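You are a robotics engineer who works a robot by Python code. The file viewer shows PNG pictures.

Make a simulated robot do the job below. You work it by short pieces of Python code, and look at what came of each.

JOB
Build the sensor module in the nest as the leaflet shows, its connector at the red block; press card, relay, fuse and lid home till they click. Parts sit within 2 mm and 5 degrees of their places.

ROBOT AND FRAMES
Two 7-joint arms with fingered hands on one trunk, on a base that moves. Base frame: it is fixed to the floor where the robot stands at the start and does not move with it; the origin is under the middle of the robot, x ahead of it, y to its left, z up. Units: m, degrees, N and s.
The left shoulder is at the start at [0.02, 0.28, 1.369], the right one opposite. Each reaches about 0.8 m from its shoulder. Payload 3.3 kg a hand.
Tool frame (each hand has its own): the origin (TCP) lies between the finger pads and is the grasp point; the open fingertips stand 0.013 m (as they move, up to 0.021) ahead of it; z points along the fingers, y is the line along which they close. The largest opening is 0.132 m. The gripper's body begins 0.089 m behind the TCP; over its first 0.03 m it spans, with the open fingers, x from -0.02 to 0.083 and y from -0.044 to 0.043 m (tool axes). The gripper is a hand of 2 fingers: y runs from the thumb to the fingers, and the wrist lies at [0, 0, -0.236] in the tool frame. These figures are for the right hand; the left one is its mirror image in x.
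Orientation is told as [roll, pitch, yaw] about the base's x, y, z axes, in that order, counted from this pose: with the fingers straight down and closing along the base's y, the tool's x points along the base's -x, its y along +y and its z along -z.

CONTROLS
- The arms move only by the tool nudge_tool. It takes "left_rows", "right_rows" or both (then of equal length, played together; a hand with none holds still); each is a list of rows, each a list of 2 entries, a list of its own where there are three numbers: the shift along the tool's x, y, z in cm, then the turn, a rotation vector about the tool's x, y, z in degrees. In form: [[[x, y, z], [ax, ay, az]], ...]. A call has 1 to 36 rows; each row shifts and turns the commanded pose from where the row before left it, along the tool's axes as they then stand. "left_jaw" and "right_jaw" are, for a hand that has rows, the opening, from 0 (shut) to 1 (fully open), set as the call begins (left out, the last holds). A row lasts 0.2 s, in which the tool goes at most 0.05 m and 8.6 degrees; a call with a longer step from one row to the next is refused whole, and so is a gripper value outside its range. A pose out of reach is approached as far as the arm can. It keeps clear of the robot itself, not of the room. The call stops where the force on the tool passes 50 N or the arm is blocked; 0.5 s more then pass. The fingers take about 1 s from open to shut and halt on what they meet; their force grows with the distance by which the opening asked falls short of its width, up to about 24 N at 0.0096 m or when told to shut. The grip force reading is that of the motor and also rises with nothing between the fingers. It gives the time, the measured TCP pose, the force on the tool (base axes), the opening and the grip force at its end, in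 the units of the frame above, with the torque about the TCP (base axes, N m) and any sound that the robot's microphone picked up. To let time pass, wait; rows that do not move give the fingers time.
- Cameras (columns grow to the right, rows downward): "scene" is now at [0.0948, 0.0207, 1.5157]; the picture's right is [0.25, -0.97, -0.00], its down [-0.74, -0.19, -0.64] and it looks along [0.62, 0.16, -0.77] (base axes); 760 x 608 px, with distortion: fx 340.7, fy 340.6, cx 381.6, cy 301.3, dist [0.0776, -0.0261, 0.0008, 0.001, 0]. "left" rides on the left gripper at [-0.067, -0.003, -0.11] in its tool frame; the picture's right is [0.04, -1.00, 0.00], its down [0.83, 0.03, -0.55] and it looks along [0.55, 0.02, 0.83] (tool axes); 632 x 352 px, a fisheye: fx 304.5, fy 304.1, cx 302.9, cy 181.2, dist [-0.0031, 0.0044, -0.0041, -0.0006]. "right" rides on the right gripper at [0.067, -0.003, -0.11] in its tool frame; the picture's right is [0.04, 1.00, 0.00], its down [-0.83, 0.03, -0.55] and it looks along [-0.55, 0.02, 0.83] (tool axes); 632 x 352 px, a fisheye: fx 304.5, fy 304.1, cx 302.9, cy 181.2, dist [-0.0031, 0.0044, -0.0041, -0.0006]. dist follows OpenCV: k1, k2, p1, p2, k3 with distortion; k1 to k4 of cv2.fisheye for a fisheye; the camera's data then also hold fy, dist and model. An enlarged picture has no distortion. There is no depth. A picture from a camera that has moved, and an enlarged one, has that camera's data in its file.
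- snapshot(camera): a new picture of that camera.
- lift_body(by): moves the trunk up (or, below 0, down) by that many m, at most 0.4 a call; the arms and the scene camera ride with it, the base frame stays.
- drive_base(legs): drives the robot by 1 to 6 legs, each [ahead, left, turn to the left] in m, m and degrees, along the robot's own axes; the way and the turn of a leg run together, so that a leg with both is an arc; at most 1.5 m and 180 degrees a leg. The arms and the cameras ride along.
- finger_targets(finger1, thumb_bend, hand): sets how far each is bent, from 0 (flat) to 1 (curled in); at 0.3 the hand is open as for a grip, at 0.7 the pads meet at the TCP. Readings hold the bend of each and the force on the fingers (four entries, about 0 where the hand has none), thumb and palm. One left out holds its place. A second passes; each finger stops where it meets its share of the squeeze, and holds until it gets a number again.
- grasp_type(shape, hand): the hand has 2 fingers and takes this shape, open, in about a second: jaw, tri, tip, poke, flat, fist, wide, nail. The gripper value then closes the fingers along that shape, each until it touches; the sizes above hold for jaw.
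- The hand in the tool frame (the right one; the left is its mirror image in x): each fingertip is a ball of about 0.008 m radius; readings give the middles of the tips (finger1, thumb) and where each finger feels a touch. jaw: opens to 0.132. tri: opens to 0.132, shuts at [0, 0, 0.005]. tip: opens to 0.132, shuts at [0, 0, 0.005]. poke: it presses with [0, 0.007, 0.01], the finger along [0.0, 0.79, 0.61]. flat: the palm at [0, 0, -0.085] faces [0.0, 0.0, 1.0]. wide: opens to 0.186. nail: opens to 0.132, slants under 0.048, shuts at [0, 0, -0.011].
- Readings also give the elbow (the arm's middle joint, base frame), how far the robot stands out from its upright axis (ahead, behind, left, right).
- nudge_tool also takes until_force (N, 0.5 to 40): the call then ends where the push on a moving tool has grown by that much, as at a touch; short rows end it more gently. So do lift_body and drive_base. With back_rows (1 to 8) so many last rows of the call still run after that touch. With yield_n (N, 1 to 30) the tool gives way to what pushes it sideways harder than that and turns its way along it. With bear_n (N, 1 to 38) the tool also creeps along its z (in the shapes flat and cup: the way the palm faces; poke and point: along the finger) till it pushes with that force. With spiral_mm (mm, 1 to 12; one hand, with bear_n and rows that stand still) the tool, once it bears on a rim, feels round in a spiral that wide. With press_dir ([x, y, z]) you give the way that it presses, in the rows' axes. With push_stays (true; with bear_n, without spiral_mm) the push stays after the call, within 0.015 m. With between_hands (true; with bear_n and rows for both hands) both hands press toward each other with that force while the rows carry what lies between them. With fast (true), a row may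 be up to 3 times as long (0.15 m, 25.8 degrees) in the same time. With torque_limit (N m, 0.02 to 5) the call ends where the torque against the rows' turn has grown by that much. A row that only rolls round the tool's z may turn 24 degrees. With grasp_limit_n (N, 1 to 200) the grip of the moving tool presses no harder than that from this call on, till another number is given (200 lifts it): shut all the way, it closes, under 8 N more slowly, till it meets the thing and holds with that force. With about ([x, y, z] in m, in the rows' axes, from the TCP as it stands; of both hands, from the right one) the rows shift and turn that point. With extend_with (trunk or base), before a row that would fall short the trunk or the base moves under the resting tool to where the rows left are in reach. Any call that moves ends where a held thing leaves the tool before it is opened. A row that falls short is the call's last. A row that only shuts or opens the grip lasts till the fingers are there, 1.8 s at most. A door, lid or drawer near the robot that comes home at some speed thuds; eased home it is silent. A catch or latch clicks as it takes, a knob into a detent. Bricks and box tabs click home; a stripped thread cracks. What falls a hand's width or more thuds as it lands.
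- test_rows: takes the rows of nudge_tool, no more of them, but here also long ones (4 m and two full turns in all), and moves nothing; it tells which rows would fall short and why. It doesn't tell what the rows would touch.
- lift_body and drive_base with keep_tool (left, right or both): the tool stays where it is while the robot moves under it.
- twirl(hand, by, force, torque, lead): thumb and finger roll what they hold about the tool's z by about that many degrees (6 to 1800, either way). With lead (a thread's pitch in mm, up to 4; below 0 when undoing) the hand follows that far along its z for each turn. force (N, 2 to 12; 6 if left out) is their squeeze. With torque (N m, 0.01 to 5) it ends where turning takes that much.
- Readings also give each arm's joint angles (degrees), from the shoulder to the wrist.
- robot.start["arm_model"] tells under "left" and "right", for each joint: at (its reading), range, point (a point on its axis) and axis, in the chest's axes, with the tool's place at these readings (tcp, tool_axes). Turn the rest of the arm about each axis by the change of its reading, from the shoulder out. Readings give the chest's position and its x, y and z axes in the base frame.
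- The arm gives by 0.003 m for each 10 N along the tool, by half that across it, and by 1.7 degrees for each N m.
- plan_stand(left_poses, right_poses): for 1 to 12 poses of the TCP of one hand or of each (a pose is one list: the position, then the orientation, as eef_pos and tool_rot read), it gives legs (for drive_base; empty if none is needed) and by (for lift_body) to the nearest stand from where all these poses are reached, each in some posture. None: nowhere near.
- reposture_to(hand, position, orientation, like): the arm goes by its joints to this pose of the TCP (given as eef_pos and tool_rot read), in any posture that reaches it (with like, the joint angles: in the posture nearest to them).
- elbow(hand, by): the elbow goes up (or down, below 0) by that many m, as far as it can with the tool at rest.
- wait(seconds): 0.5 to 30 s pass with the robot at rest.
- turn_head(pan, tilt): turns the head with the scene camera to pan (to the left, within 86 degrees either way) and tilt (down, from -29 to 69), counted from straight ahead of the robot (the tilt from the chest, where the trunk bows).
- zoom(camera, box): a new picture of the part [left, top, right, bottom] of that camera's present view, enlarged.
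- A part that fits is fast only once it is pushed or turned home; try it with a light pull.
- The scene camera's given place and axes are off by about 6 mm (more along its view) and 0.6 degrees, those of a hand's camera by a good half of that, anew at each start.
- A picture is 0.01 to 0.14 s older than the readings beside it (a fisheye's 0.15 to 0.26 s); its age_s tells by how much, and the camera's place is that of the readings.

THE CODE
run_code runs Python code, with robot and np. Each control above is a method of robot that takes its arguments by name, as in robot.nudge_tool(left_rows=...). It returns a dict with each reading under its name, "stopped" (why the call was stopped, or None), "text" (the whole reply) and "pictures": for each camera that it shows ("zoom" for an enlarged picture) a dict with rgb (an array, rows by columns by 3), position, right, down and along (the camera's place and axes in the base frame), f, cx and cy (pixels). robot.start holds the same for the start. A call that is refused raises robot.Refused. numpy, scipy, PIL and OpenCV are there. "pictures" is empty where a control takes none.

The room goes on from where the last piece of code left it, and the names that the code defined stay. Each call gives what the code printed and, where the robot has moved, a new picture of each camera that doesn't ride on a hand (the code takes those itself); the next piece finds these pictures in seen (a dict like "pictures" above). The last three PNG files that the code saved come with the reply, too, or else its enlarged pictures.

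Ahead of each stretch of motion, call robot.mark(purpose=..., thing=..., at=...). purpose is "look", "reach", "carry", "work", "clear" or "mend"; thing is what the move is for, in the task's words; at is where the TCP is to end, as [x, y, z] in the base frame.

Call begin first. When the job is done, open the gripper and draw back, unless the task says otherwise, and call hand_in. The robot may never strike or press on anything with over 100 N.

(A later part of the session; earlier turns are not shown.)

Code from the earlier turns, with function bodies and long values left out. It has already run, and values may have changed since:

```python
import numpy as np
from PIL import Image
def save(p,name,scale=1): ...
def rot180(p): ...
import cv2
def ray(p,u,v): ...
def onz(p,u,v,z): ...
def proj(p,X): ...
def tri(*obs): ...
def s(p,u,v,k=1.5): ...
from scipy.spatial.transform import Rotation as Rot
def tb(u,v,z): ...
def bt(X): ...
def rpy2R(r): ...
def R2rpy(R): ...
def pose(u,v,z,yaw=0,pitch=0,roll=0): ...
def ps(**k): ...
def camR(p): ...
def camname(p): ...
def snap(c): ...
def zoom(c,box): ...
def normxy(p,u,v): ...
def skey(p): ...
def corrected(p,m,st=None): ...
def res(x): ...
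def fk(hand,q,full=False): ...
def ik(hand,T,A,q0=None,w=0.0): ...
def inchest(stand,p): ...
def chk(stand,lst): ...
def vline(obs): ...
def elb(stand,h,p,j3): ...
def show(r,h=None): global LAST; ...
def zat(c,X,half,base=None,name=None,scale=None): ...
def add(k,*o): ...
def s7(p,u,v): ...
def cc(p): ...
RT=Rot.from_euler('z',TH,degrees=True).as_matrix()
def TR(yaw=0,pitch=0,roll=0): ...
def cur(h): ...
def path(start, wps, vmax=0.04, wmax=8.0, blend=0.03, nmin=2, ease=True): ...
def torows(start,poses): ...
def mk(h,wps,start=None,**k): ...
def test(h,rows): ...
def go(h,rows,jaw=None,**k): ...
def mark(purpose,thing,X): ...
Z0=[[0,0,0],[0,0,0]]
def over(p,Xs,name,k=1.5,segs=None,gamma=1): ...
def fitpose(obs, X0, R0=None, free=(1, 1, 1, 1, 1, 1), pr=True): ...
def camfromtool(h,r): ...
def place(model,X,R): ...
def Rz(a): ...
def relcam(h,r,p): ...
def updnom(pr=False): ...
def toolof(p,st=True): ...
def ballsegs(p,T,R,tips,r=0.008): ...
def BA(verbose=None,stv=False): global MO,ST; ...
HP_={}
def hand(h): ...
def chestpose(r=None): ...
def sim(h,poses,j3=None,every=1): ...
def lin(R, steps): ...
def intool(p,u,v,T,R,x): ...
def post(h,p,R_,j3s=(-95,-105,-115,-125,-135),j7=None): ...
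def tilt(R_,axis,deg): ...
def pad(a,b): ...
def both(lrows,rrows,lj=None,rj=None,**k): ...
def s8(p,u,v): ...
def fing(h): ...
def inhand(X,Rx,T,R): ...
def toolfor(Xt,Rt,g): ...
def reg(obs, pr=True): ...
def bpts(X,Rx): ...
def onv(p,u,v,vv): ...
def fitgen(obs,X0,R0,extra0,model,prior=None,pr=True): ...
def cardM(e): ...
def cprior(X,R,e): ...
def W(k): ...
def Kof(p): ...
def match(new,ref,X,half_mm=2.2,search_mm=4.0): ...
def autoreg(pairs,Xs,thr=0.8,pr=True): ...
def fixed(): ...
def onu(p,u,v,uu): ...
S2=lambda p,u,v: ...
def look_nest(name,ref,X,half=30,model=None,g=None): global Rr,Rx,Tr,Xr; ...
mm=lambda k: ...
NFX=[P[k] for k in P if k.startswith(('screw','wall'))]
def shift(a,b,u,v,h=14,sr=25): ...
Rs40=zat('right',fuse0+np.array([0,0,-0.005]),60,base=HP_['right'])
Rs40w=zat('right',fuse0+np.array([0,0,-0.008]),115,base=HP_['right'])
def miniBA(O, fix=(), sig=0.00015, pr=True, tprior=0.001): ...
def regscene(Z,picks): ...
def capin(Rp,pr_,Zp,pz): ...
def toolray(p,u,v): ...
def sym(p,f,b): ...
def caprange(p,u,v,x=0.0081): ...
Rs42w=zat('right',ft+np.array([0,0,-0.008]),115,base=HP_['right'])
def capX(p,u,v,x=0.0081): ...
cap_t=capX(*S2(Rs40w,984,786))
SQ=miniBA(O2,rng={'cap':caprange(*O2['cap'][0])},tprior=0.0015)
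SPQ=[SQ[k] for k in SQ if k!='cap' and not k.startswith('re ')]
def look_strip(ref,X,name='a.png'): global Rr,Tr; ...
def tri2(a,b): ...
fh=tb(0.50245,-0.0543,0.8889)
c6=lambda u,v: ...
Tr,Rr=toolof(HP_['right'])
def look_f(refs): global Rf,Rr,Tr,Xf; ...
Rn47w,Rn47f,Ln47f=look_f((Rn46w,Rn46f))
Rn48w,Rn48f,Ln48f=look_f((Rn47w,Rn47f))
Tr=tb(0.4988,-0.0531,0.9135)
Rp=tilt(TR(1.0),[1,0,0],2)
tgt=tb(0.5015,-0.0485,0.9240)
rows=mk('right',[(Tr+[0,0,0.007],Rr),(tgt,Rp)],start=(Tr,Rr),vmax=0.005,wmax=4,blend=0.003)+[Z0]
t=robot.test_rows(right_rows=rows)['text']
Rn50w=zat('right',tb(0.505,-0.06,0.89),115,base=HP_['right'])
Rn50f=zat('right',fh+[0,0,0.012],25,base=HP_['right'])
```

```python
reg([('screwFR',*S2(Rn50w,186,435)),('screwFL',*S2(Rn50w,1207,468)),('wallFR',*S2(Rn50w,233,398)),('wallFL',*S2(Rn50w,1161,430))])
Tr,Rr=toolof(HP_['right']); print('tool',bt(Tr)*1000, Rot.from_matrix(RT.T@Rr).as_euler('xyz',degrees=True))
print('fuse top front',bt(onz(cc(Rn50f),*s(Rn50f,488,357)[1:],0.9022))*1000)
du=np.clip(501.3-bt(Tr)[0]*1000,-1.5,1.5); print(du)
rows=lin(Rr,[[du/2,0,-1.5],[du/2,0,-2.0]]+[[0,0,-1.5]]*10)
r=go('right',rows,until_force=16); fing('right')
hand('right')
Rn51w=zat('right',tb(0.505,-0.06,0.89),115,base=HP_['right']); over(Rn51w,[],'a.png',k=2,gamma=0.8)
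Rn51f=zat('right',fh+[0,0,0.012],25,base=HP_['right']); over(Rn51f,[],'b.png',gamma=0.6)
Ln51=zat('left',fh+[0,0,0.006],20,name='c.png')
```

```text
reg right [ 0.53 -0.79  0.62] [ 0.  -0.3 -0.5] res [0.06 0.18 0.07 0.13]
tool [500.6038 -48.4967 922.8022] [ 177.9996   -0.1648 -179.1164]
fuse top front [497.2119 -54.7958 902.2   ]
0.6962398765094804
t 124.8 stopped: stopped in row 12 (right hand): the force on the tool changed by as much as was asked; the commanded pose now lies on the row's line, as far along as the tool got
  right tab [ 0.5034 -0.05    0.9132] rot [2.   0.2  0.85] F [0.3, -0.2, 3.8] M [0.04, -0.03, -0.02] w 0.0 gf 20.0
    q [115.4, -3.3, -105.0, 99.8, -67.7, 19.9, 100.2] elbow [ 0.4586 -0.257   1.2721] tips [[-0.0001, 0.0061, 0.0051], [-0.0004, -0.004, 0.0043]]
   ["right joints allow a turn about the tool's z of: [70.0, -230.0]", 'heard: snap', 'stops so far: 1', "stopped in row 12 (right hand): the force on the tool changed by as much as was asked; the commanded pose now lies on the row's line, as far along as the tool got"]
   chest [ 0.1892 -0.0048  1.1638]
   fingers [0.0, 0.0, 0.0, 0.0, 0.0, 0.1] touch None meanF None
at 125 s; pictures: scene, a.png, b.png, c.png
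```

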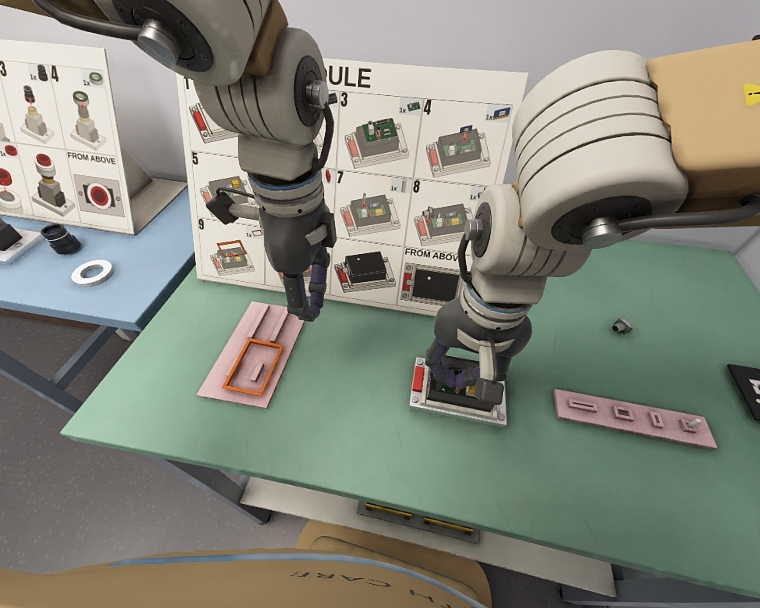

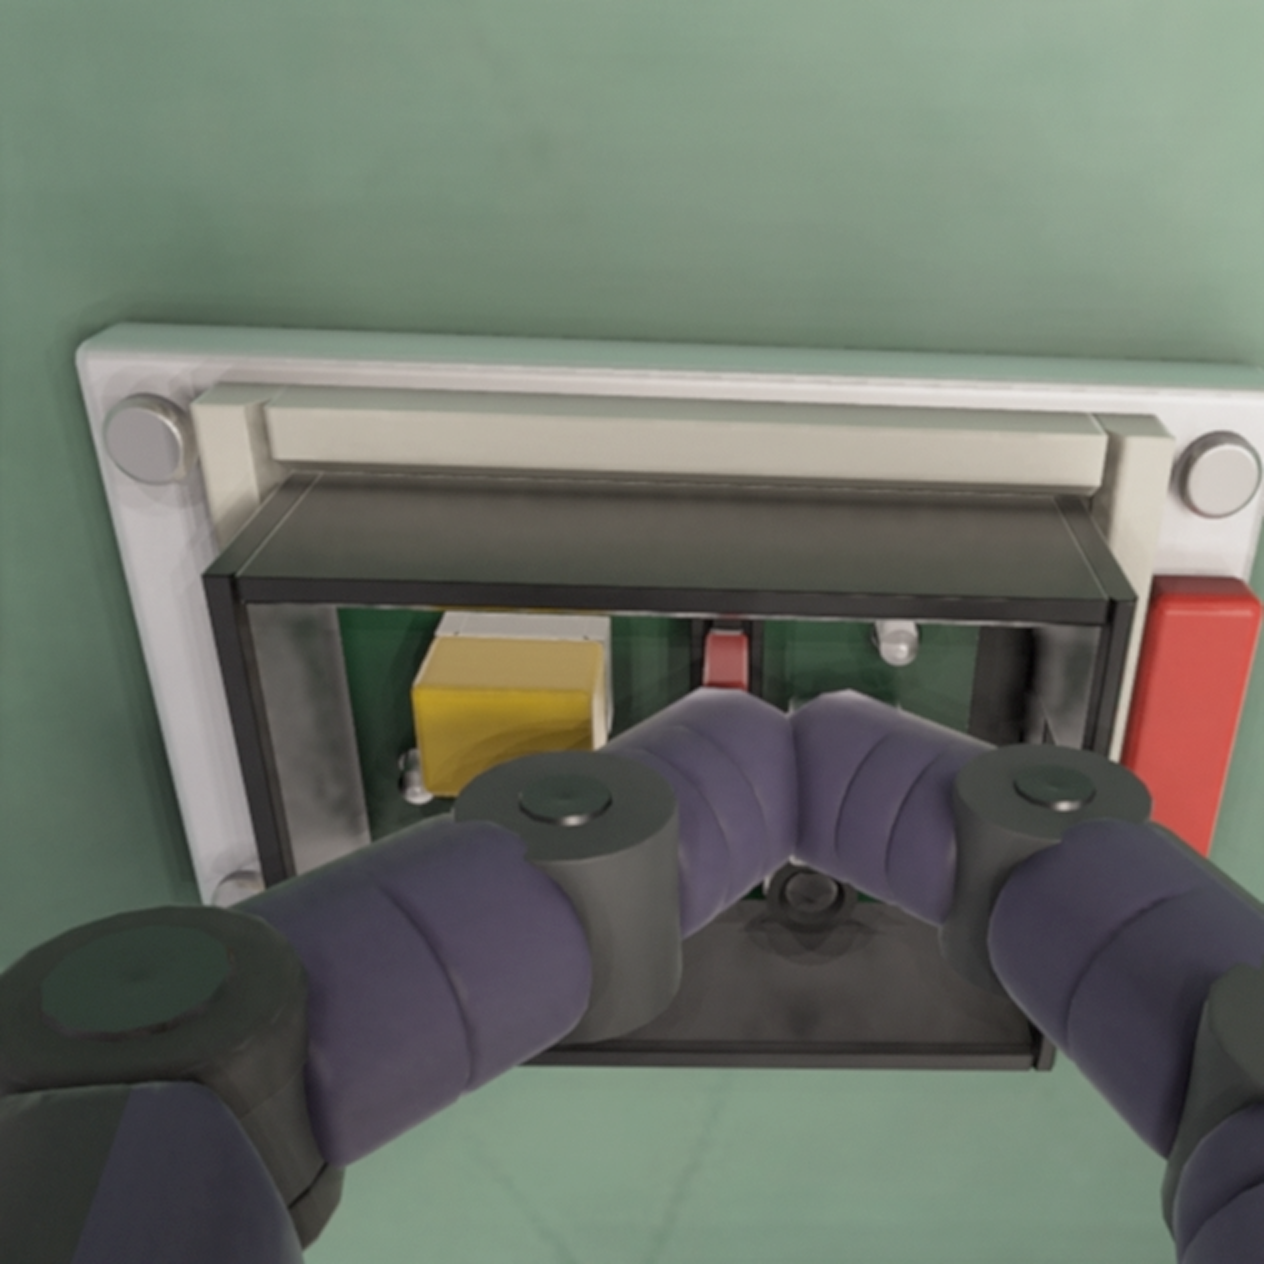

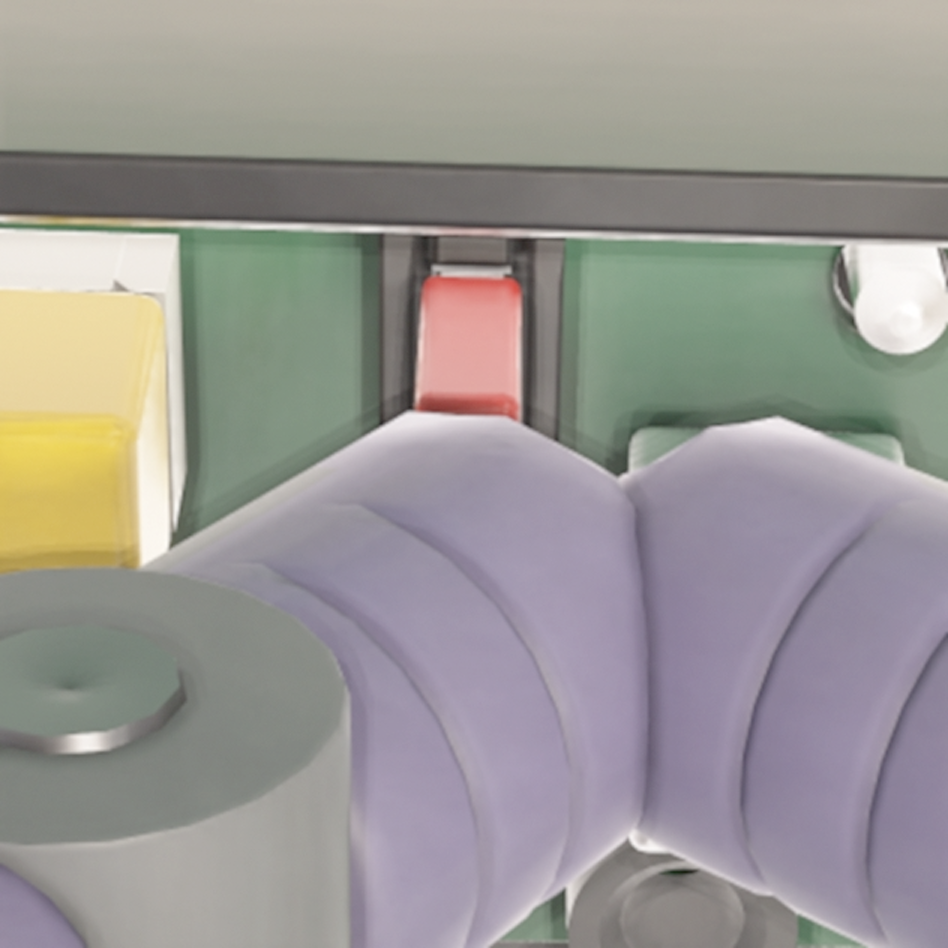

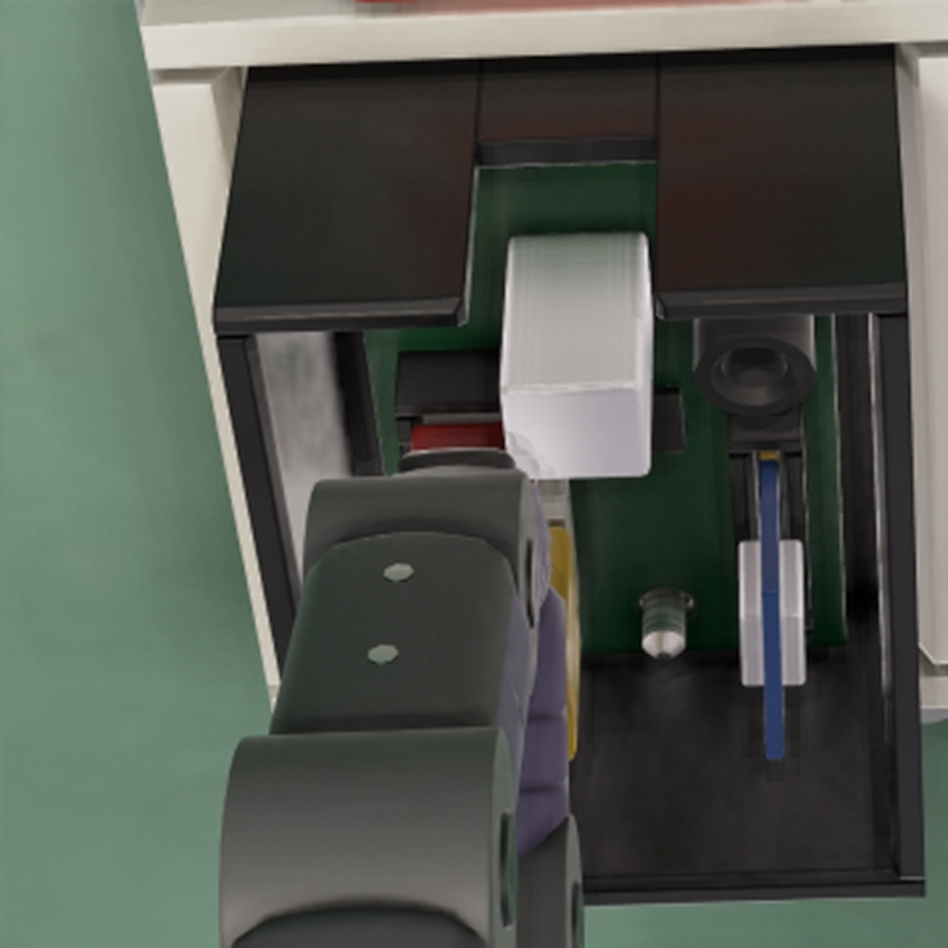

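```python
reg([('screwFR',*S2(Rn51w,140,441)),('screwFL',*S2(Rn51w,1222,478)),('wallFR',*S2(Rn51w,190,404)),('wallFL',*S2(Rn51w,1175,437))])
Tr,Rr=toolof(HP_['right']); print('tool',bt(Tr)*1000, Rot.from_matrix(RT.T@Rr).as_euler('xyz',degrees=True))
pt=SQ['pipe']
Rg=TR(0.5)
tgt=pt+np.array([0,0,0.013])
wps=[(tb(0.504,-0.055,0.940),TR(0.5)),(tb(0.525,-0.332,0.938),Rg),(tgt,Rg)]
rows=mk('right',wps,start=(Tr,Rr),vmax=0.036,blend=0.02)+[Z0,Z0]
def ok(h,rows):
    t=robot.test_rows(**{h+'_rows':rows})['text']; print(len(rows),'rows:',t.split('\n')[0][:400]); return t.startswith('every')
if ok('right',rows):
    mark('reach','light pipe',pt+np.array([0,0,0.003]))
    r=go('right',rows,jaw=0.11,grasp_limit_n=3); fing('right')
    Rs52w,Rs52=look_strip(Rs40w,pt)
    Zs52=zat('scene',pt,30); over(Zs52,SPQ,'b.png',segs=ballsegs(Zs52,Tr,Rr,LAST['right_fingertips']))
    Zn52=zat('scene',tb(0.513,-0.058,0.89),45,name='c.png')
```

```text
reg right [-1.97  0.3   0.83] [-0.1  0.5  0.6] res [0.12 0.14 0.13 0.12]
tool [502.8426 -49.5998 914.0099] [ 177.9836   -0.1633 -179.148 ]
16 rows: every row is in reach
t 128.7 stopped: None
  right tab [ 0.5254 -0.3377  0.9001] rot [ 0.   -0.1   0.65] F [0.8, -0.2, -0.2] M [-0.01, -0.01, -0.02] w 0.0141 gf 0.0
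    q [122.6, 42.7, -123.7, 114.9, -69.9, 14.7, 64.5] elbow [ 0.3863 -0.4759  1.266 ] tips [[-0.0003, 0.0146, 0.0049], [0.0003, -0.0166, 0.005]]
   ["right joints allow a turn about the tool's z of: [110.0, -240.0]", 'stops so far: 1']
   chest [ 0.1874 -0.0069  1.162 ]
   fingers [0.1, 0.1, 0.0, 0.1, 0.0, 0.1] touch None meanF [0.12, 0.16, -0.26]
autoreg right 4 pts rms 0.178 [-0.57 -0.68  0.29] [-0.3  0.   0.2]
tool [ 524.9838 -337.072   901.2291] [-179.9592    0.0393 -179.3946] rel [  0.5087  -1.5737 -11.1942]
at 129 s; pictures: scene, a.png, b.png, c.png
```

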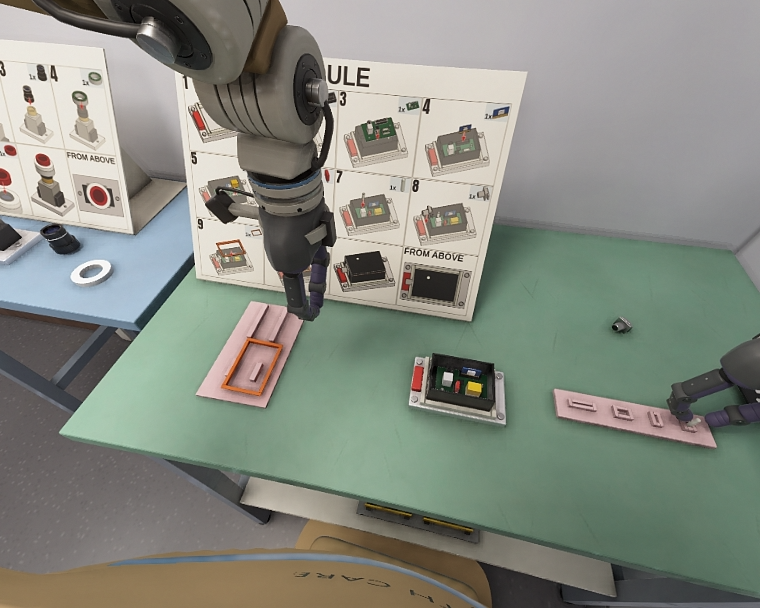

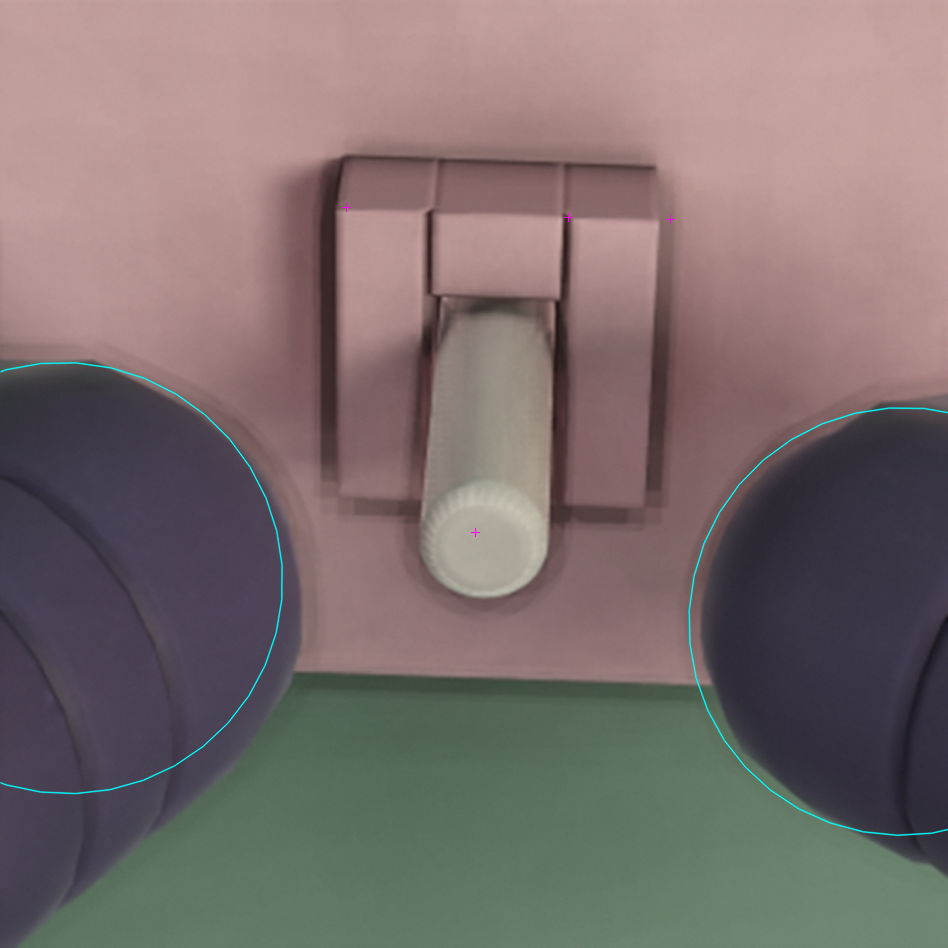

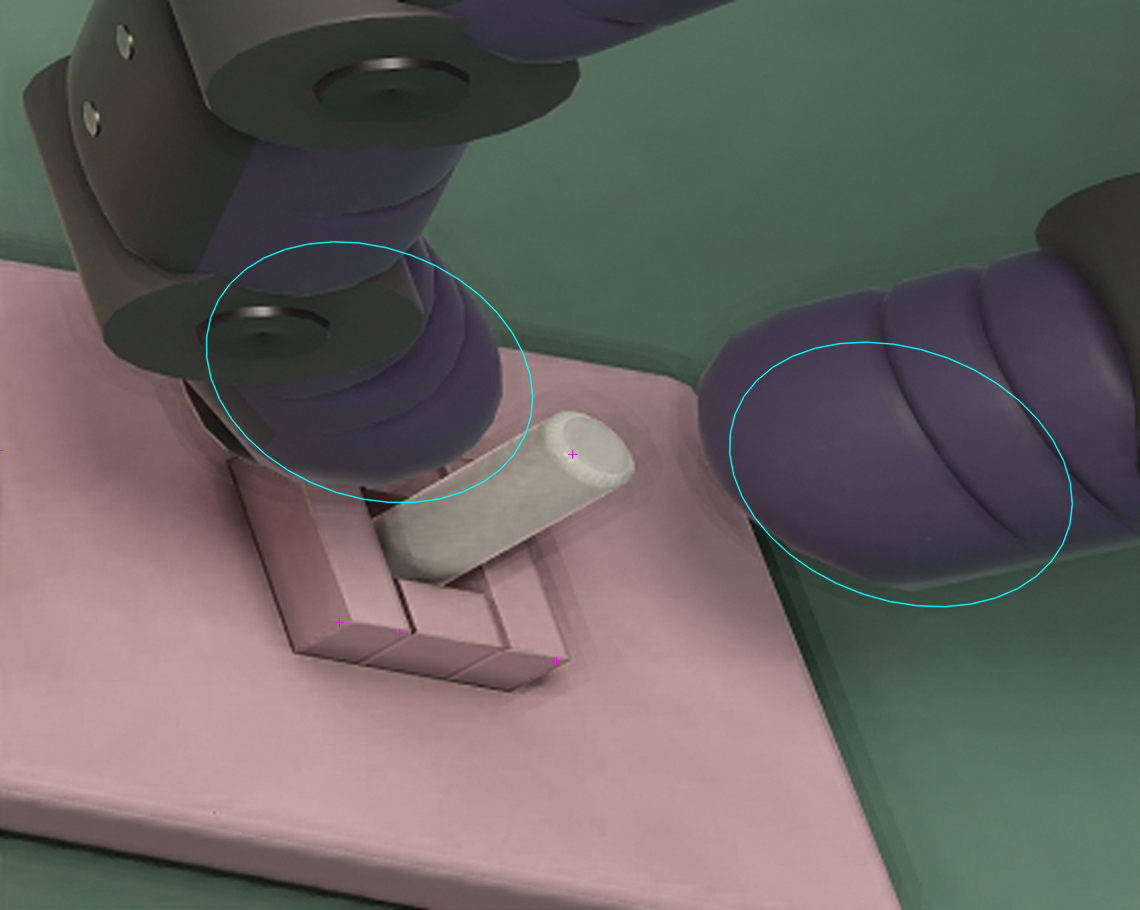

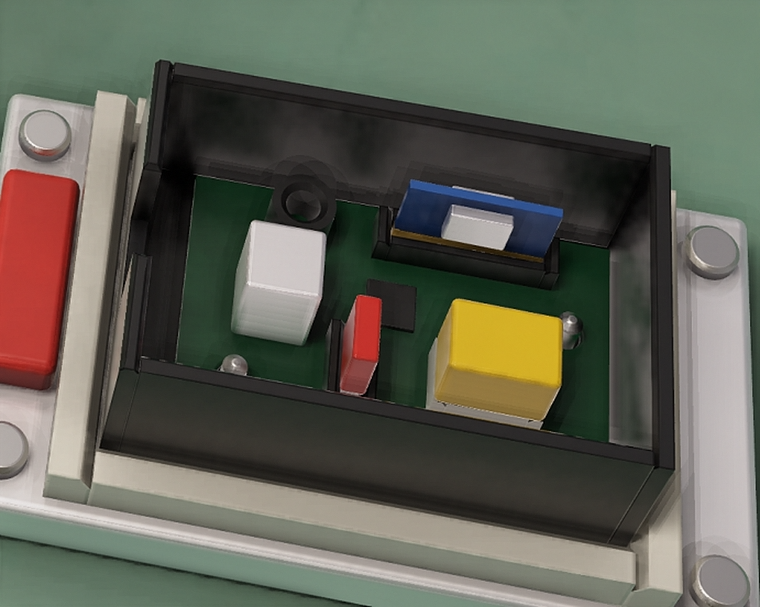

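```python
def findcap(p):
    # template match of the finger's knuckle cap against an earlier picture, in tool coordinates
    T,R=toolof(p); u,v=proj(cc(p),T+R@cap_t)[0]
    T0,R0=toolof(Rs42w); u0,v0=proj(cc(Rs42w),T0+R0@cap_t)[0]
    h=22; A=cv2.cvtColor(Rs42w['rgb'],cv2.COLOR_RGB2GRAY).astype(np.float32); B=cv2.cvtColor(p['rgb'],cv2.COLOR_RGB2GRAY).astype(np.float32)
    t=cv2.getRectSubPix(A,(2*h+1,2*h-9),(float(u0),float(v0))); S_=cv2.getRectSubPix(B,(2*h+121,2*h+51),(float(u),float(v)))
    c=cv2.matchTemplate(S_,t,cv2.TM_CCOEFF_NORMED); j,i=np.unravel_index(c.argmax(),c.shape); print('cap',c.max()); return (p,u+i-60,v+j-30)
cp=findcap(Rs52w)
O3={'ph FR':[s(Rs52,338,208),s(Zs52,569,660),S2(Rs40w,273,574)],'ph sR':[s(Rs52,430,211),s(Zs52,508,650),S2(Rs40w,309,578)],'ph sL':[s(Rs52,566,216),s(Zs52,414,634),s(Rs40,37,316)],'ph FL':[s(Rs52,660,219),s(Zs52,345,623),s(Rs40,95,320)],
'ph bFR':[s(Rs52,343,156),s(Zs52,513,692)],'ph bFL':[s(Rs52,657,166),s(Zs52,294,652)],'pipe':[s(Rs52,484,543),s(Zs52,595,446),S2(Rs40w,294,699)],'cap':[cp,s(Zs52,263,333)]}
SQ3=miniBA(O3,rng={'cap':caprange(*cp)},tprior=0.0015)
Tr,Rr=toolof(HP_['right']); pt=SQ3['pipe']; print('tool',bt(Tr)*1000,'rel',bt(pt-Tr)*1000)
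SPQ=[SQ3[k] for k in SQ3 if k!='cap']
over(Zs52,list(SQ3.values()),'b.png',segs=ballsegs(Zs52,Tr,Rr,LAST['right_fingertips']))
```

```text
cap 0.88189965
ph FR [ 517.78 -343.72  877.29] [0.09 0.05 0.09]
ph sR [ 517.88 -339.95  877.09] [0.05 0.2  0.08]
ph sL [ 517.87 -334.48  877.09] [0.02 0.21 0.07]
ph FL [ 518.02 -330.63  876.59] [0.02 0.23 0.07]
ph bFR [ 517.93 -343.88  871.57] [0.04 0.14]
ph bFL [ 517.87 -330.69  871.3 ] [0.01 0.05]
pipe [ 524.16 -337.13  893.54] [0.02 0.2  0.07]
cap [ 517.07 -304.73  911.26] [0.14 0.58]
right [-0.19  0.43 -0.1 ] [ 0.   0.5 -0.5]
scene [ 0.03 -0.22 -0.62] [ 0.2 -0.4  0.4]
right [ 0.16 -0.21  0.72] [-0.1 -0.   0.1]
tool [ 525.3294 -335.9602  900.8198] rel [-1.1648 -1.1712 -7.2837]
at 129 s; pictures: b.png
```

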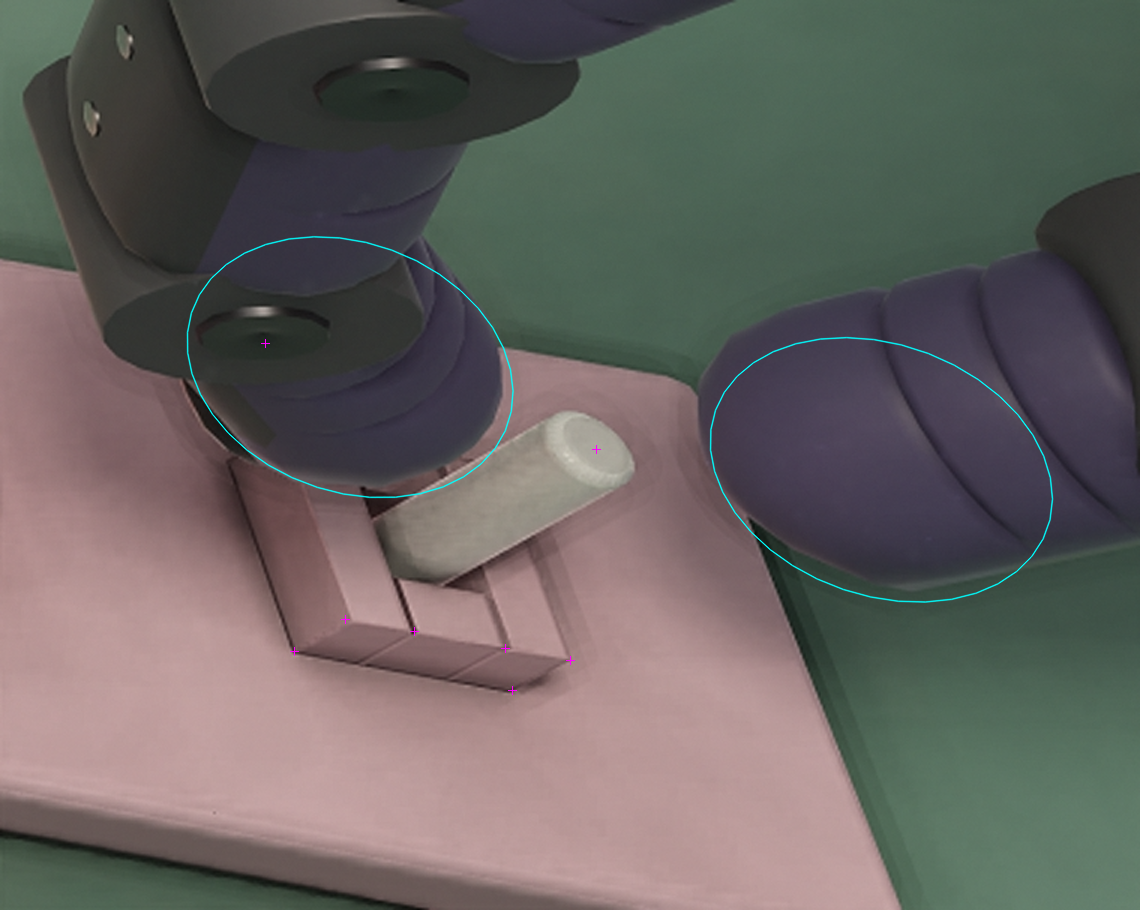

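```python
r=robot.wait(seconds=0.5); show(r,'right')
Rs53w,Rs53=look_strip(Rs52w,pt)
Zs53=zat('scene',SQ['pipe'],30); autoreg((Zs53,Zs52),SPQ); cp=findcap(Rs53w)
over(Zs53,SPQ+[Tr+Rr@capX(*cp)],'b.png',segs=ballsegs(Zs53,Tr,Rr,LAST['right_fingertips']))
im=cv2.resize(Rs53w['rgb'],None,fx=2,fy=2,interpolation=cv2.INTER_CUBIC); cv2.drawMarker(im,(int(cp[1]*2+.5),int(cp[2]*2+.5)),(255,0,255),cv2.MARKER_CROSS,9,1); Image.fromarray(im).save('c.png'); print(capX(*cp)*1000)
```

```text
t 129.2 stopped: None
  right tab [ 0.5254 -0.3378  0.9   ] rot [ 0.   -0.2   0.65] F [0.7, -0.5, -0.1] M [-0.04, -0.02, 0.0] w 0.0141 gf 0.1
    q [122.6, 42.7, -123.7, 114.9, -69.9, 14.7, 64.5] elbow [ 0.3865 -0.4809  1.269 ] tips [[-0.0003, 0.0146, 0.0049], [0.0003, -0.0166, 0.005]]
   ['stops so far: 1']
   chest [ 0.1874 -0.007   1.162 ]
autoreg right 7 pts rms 0.04 [0.39 2.52 0.13] [0.8 0.2 0.3]
tool [ 525.9132 -333.8906  901.0065] [ 179.954     0.0609 -179.3887] rel [-1.7486 -3.2408 -7.4704]
autoreg scene 7 pts rms 0.037 [ 0.07  0.12 -0.1 ] [0.2 0.  0.1]
cap 0.8984786
[  8.1     31.2637 -10.4506]
at 129 s; pictures: scene, a.png, b.png, c.png
```

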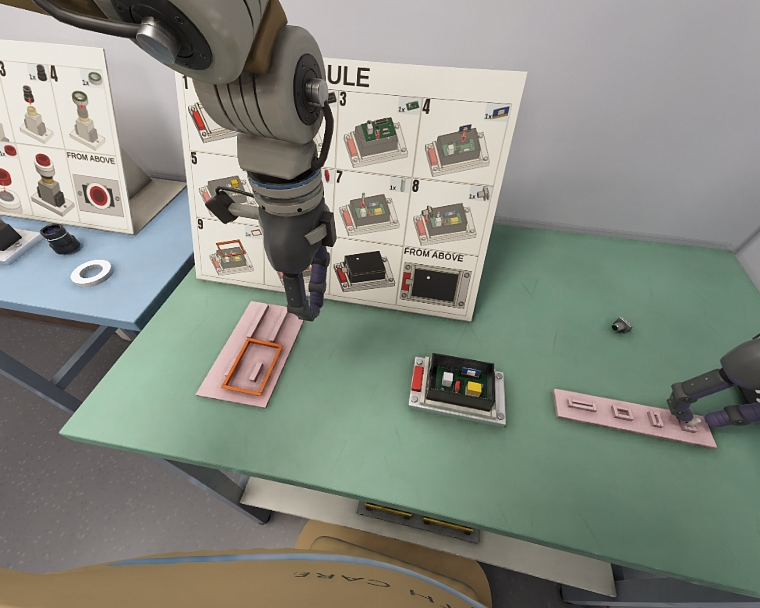

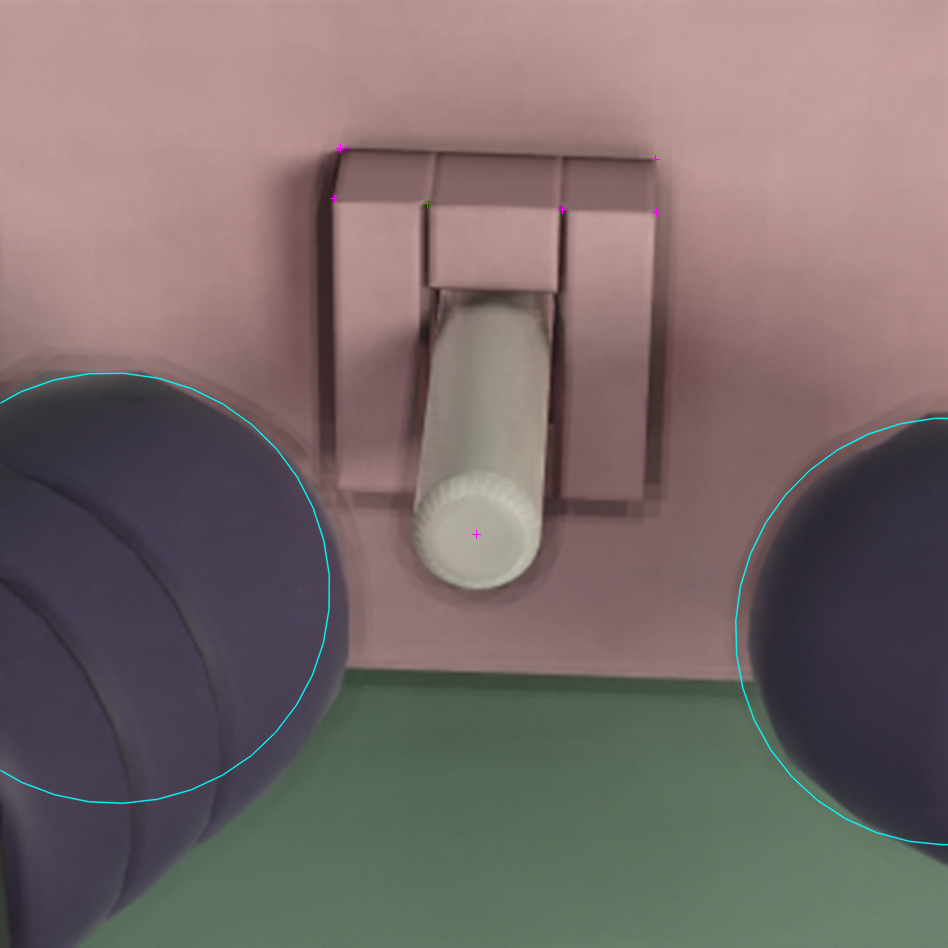

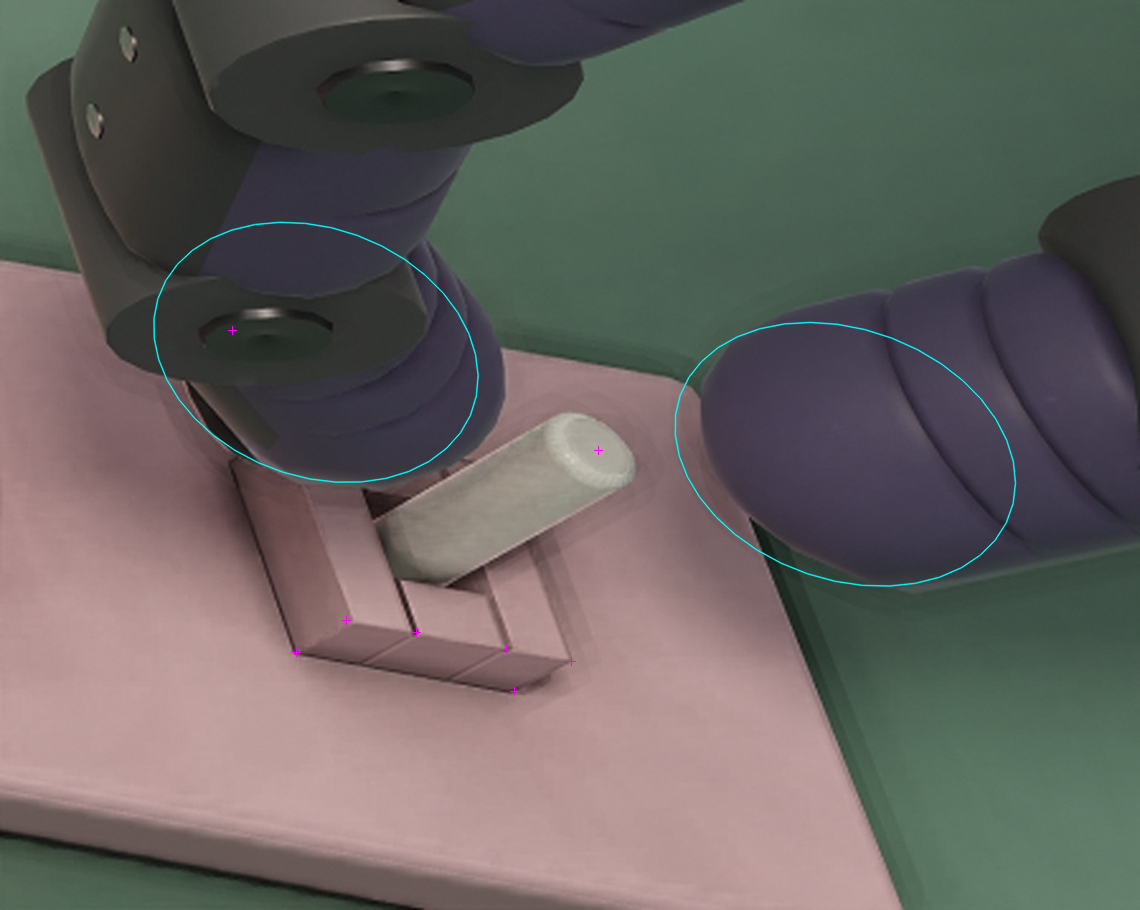

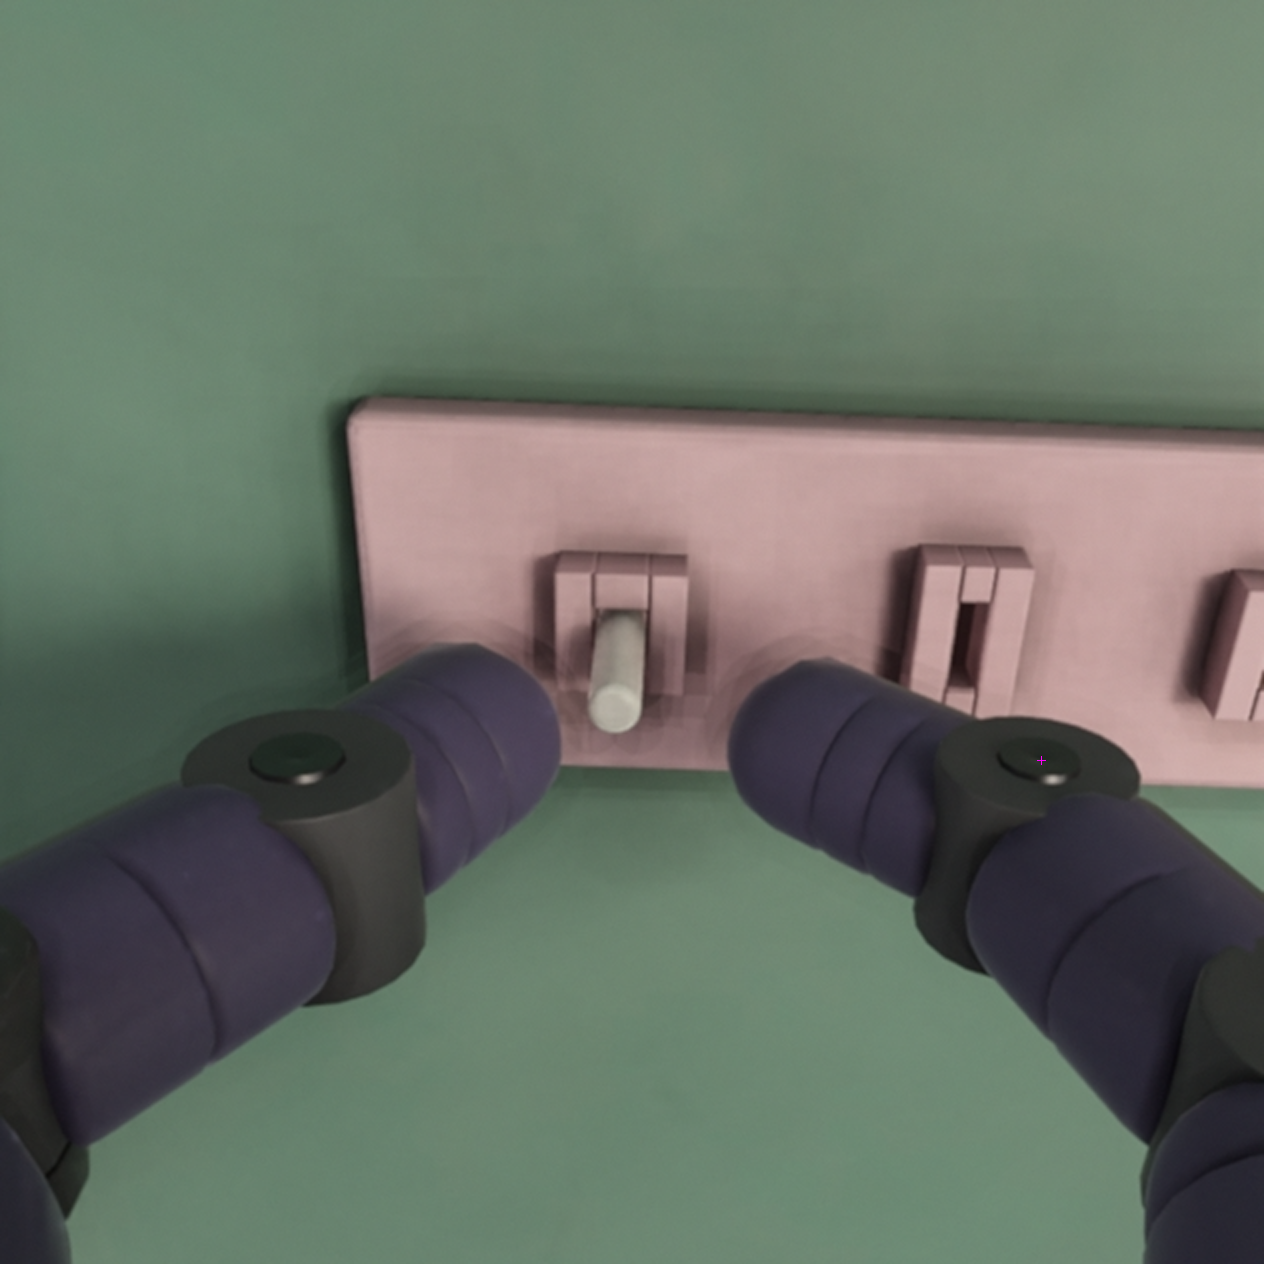

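```python
O3={'ph FR':[s(Rs53,335,201),s(Zs53,571,661),S2(Rs40w,273,574)],'ph sR':[s(Rs53,427,204),s(Zs53,510,651),S2(Rs40w,309,578)],'ph sL':[s(Rs53,564,209),s(Zs53,416,635),s(Rs40,37,316)],'ph FL':[s(Rs53,657,212),s(Zs53,347,624),s(Rs40,95,320)],
'ph bFR':[s(Rs53,341,149),s(Zs53,515,693)],'ph bFL':[s(Rs53,656,159),s(Zs53,296,653)],'pipe':[s(Rs53,477,534),s(Zs53,597,448),S2(Rs40w,294,699)],'cap':[S2(Rs53w,1040,759),s(Zs53,266,338)],
'fh sL':[S2(Rs53w,997,565),s(Rs40,542,321)],'fh sR':[S2(Rs53w,964,564),s(Rs40,494,318)]}
SQ3=miniBA(O3,rng={'cap':caprange(*O3['cap'][0])},tprior=0.0015)
Tr,Rr=toolof(HP_['right']); pt=SQ3['pipe']; print('tool',bt(Tr)*1000,'rel',bt(pt-Tr)*1000)
SPQ=[SQ3[k] for k in SQ3 if k!='cap']
```

```text
ph FR [ 518.85 -345.8   874.04] [0.1  0.15 0.13]
ph sR [ 518.95 -341.94  873.88] [0.06 0.15 0.09]
ph sL [ 518.88 -336.32  874.  ] [0.01 0.09 0.03]
ph FL [ 519.06 -332.43  873.44] [0.01 0.12 0.03]
ph bFR [ 519.03 -345.97  868.22] [0.   0.01]
ph bFL [ 518.86 -332.49  868.21] [0.02 0.06]
pipe [ 525.41 -339.1   890.5 ] [0.02 0.14 0.06]
cap [ 517.4  -304.71  910.69] [0.02 0.08]
fh sL [ 516.77 -301.42  872.54] [0.08 0.08]
fh sR [ 516.88 -304.74  872.41] [0.08 0.08]
right [ 0.32  0.72 -0.39] [ 0.4  0.  -0.5]
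scene [-0.13  0.41 -0.34] [ 0.3  0.3 -0.1]
right [-0.19 -1.13  0.73] [-0.5 -0.1  0.6]
tool [ 525.845  -335.7934  900.4837] rel [-0.4369 -3.3097 -9.9858]
at 129 s; pictures: none, as the robot has not moved
```

```python
r=go('right',lin(Rr,[[0,-1.4,-1.0],[-0.1,-1.4,-2.6],[0,-0.2,-2.6],[0,0,-1.1]])+[Z0,Z0,Z0]); fing('right')
Rs54w,Rs54=look_strip(Rs53w,pt)
Zs54=zat('scene',SQ['pipe'],30); autoreg((Zs54,Zs53),SPQ); cp=findcap(Rs54w)
over(Zs54,SPQ+[Tr+Rr@capX(*cp)],'b.png',segs=ballsegs(Zs54,Tr,Rr,LAST['right_fingertips']))
```

```text
t 130.6 stopped: None
  right tab [ 0.5243 -0.3405  0.8947] rot [ 0.   -0.2   0.65] F [0.0, -0.8, 0.2] M [0.04, -0.01, 0.03] w 0.0141 gf 0.0
    q [121.7, 43.2, -124.1, 114.8, -69.5, 13.6, 63.9] elbow [ 0.3794 -0.4804  1.2612] tips [[-0.0003, 0.0146, 0.0049], [0.0003, -0.0166, 0.005]]
   ["right joints allow a turn about the tool's z of: [110.0, -240.0]", 'stops so far: 1']
   chest [ 0.1874 -0.007   1.162 ]
   fingers [0.1, 0.1, 0.0, 0.0, 0.0, 0.1] touch None meanF [0.2, 0.03, -0.01]
autoreg right 9 pts rms 0.132 [ 0.78  0.55 -1.18] [-0.1 -0.2  0.4]
tool [ 525.111  -338.7873  893.9043] [-179.947     0.1571 -179.4419] rel [ 0.2971 -0.3158 -3.4064]
autoreg scene 6 pts rms 0.046 [-0.09  0.32 -0.27] [0.4 0.4 0.1]
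cap 0.9315271
at 131 s; pictures: scene, a.png, b.png
```

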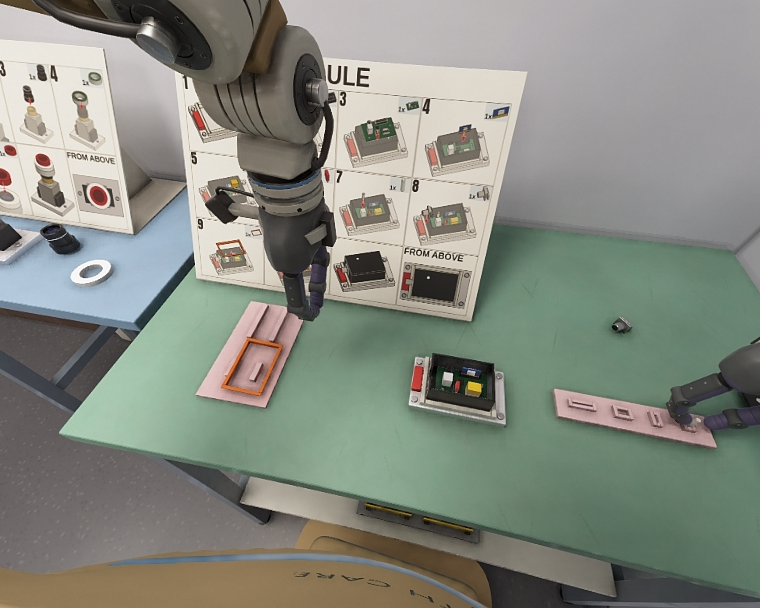

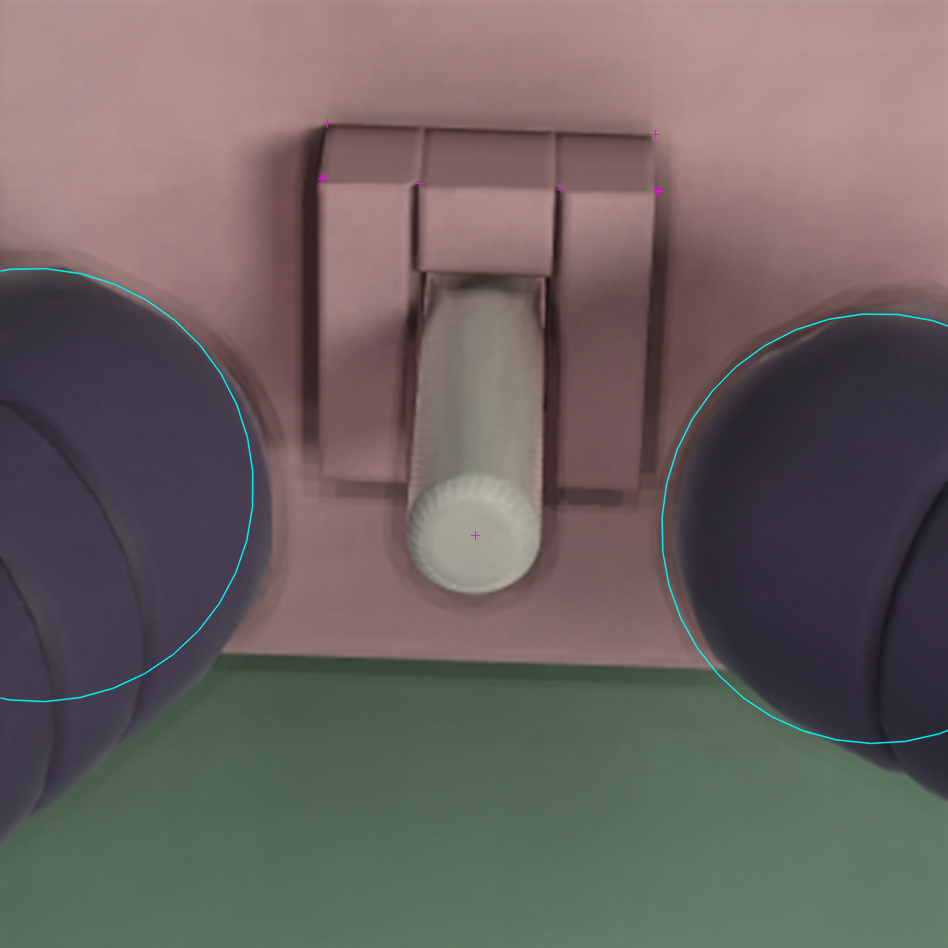

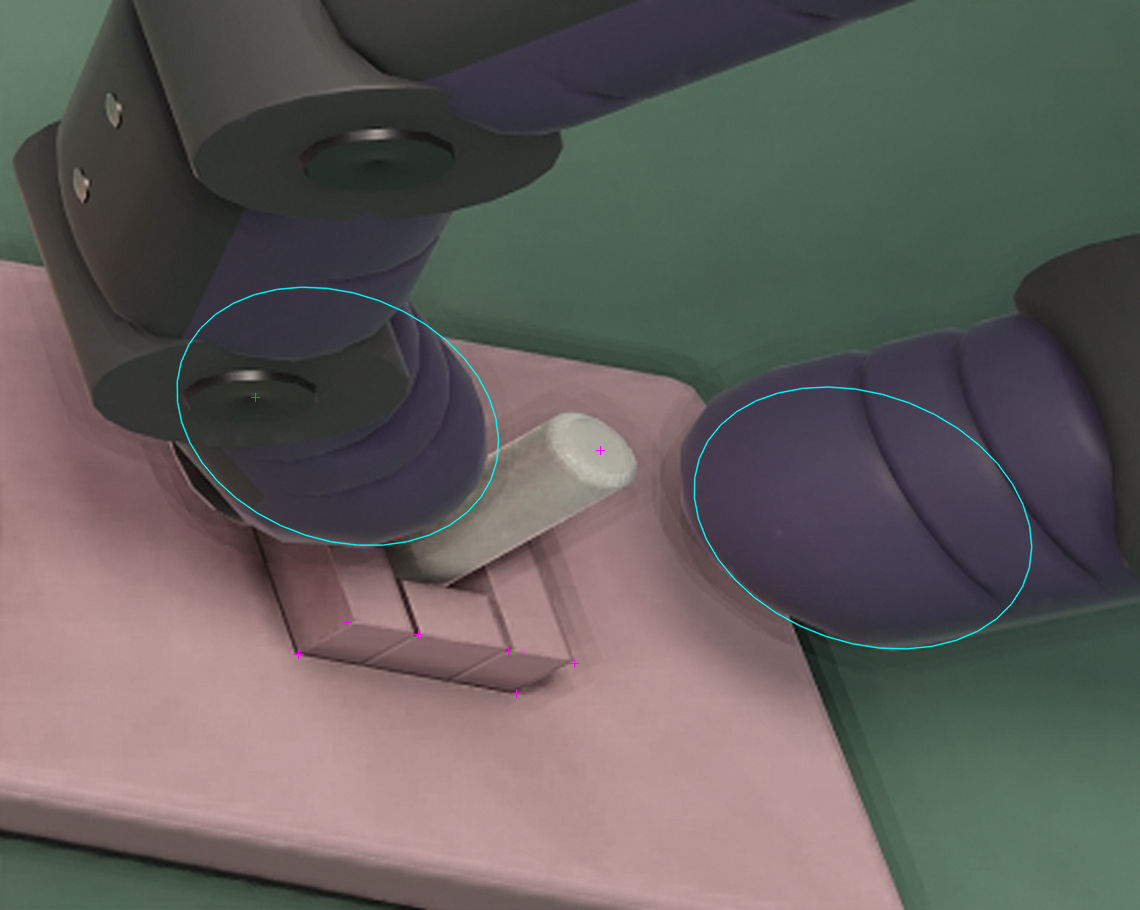

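```python
r=go('right',[Z0,Z0],jaw=0,grasp_limit_n=3); fing('right')
Rs55w,Rs55=look_strip(Rs54w,pt)
Zs55=zat('scene',SQ['pipe'],30,name='b.png')
```

```text
t 131.8 stopped: None
  right tab [ 0.5248 -0.3411  0.8941] rot [-0.1  -0.1   0.65] F [-0.3, -0.1, -0.2] M [-0.01, -0.01, -0.04] w 0.0003 gf 3.1
    q [121.6, 43.4, -124.1, 114.7, -69.5, 13.6, 63.7] elbow [ 0.3794 -0.4804  1.2612] tips [[-0.0002, 0.0099, 0.0043], [0.0008, -0.0081, 0.0057]]
   ["right joints allow a turn about the tool's z of: [110.0, -240.0]", 'stops so far: 1']
   chest [ 0.1874 -0.007   1.162 ]
   fingers [3.7, 0.0, 0.0, 0.1, 3.6, 0.1] touch [[0.0003, 0.0034, 0.0055], [0.0, -0.0019, 0.0053]] meanF [-0.07, -0.06, -0.04]
autoreg right 8 pts rms 0.076 [ 0.51  0.87 -0.59] [0.2 0.  0.1]
tool [ 525.2951 -339.7924  893.8183] [ 179.9179    0.1779 -179.3657] rel [ 0.113   0.6893 -3.3205]
at 132 s; pictures: scene, a.png, b.png
```

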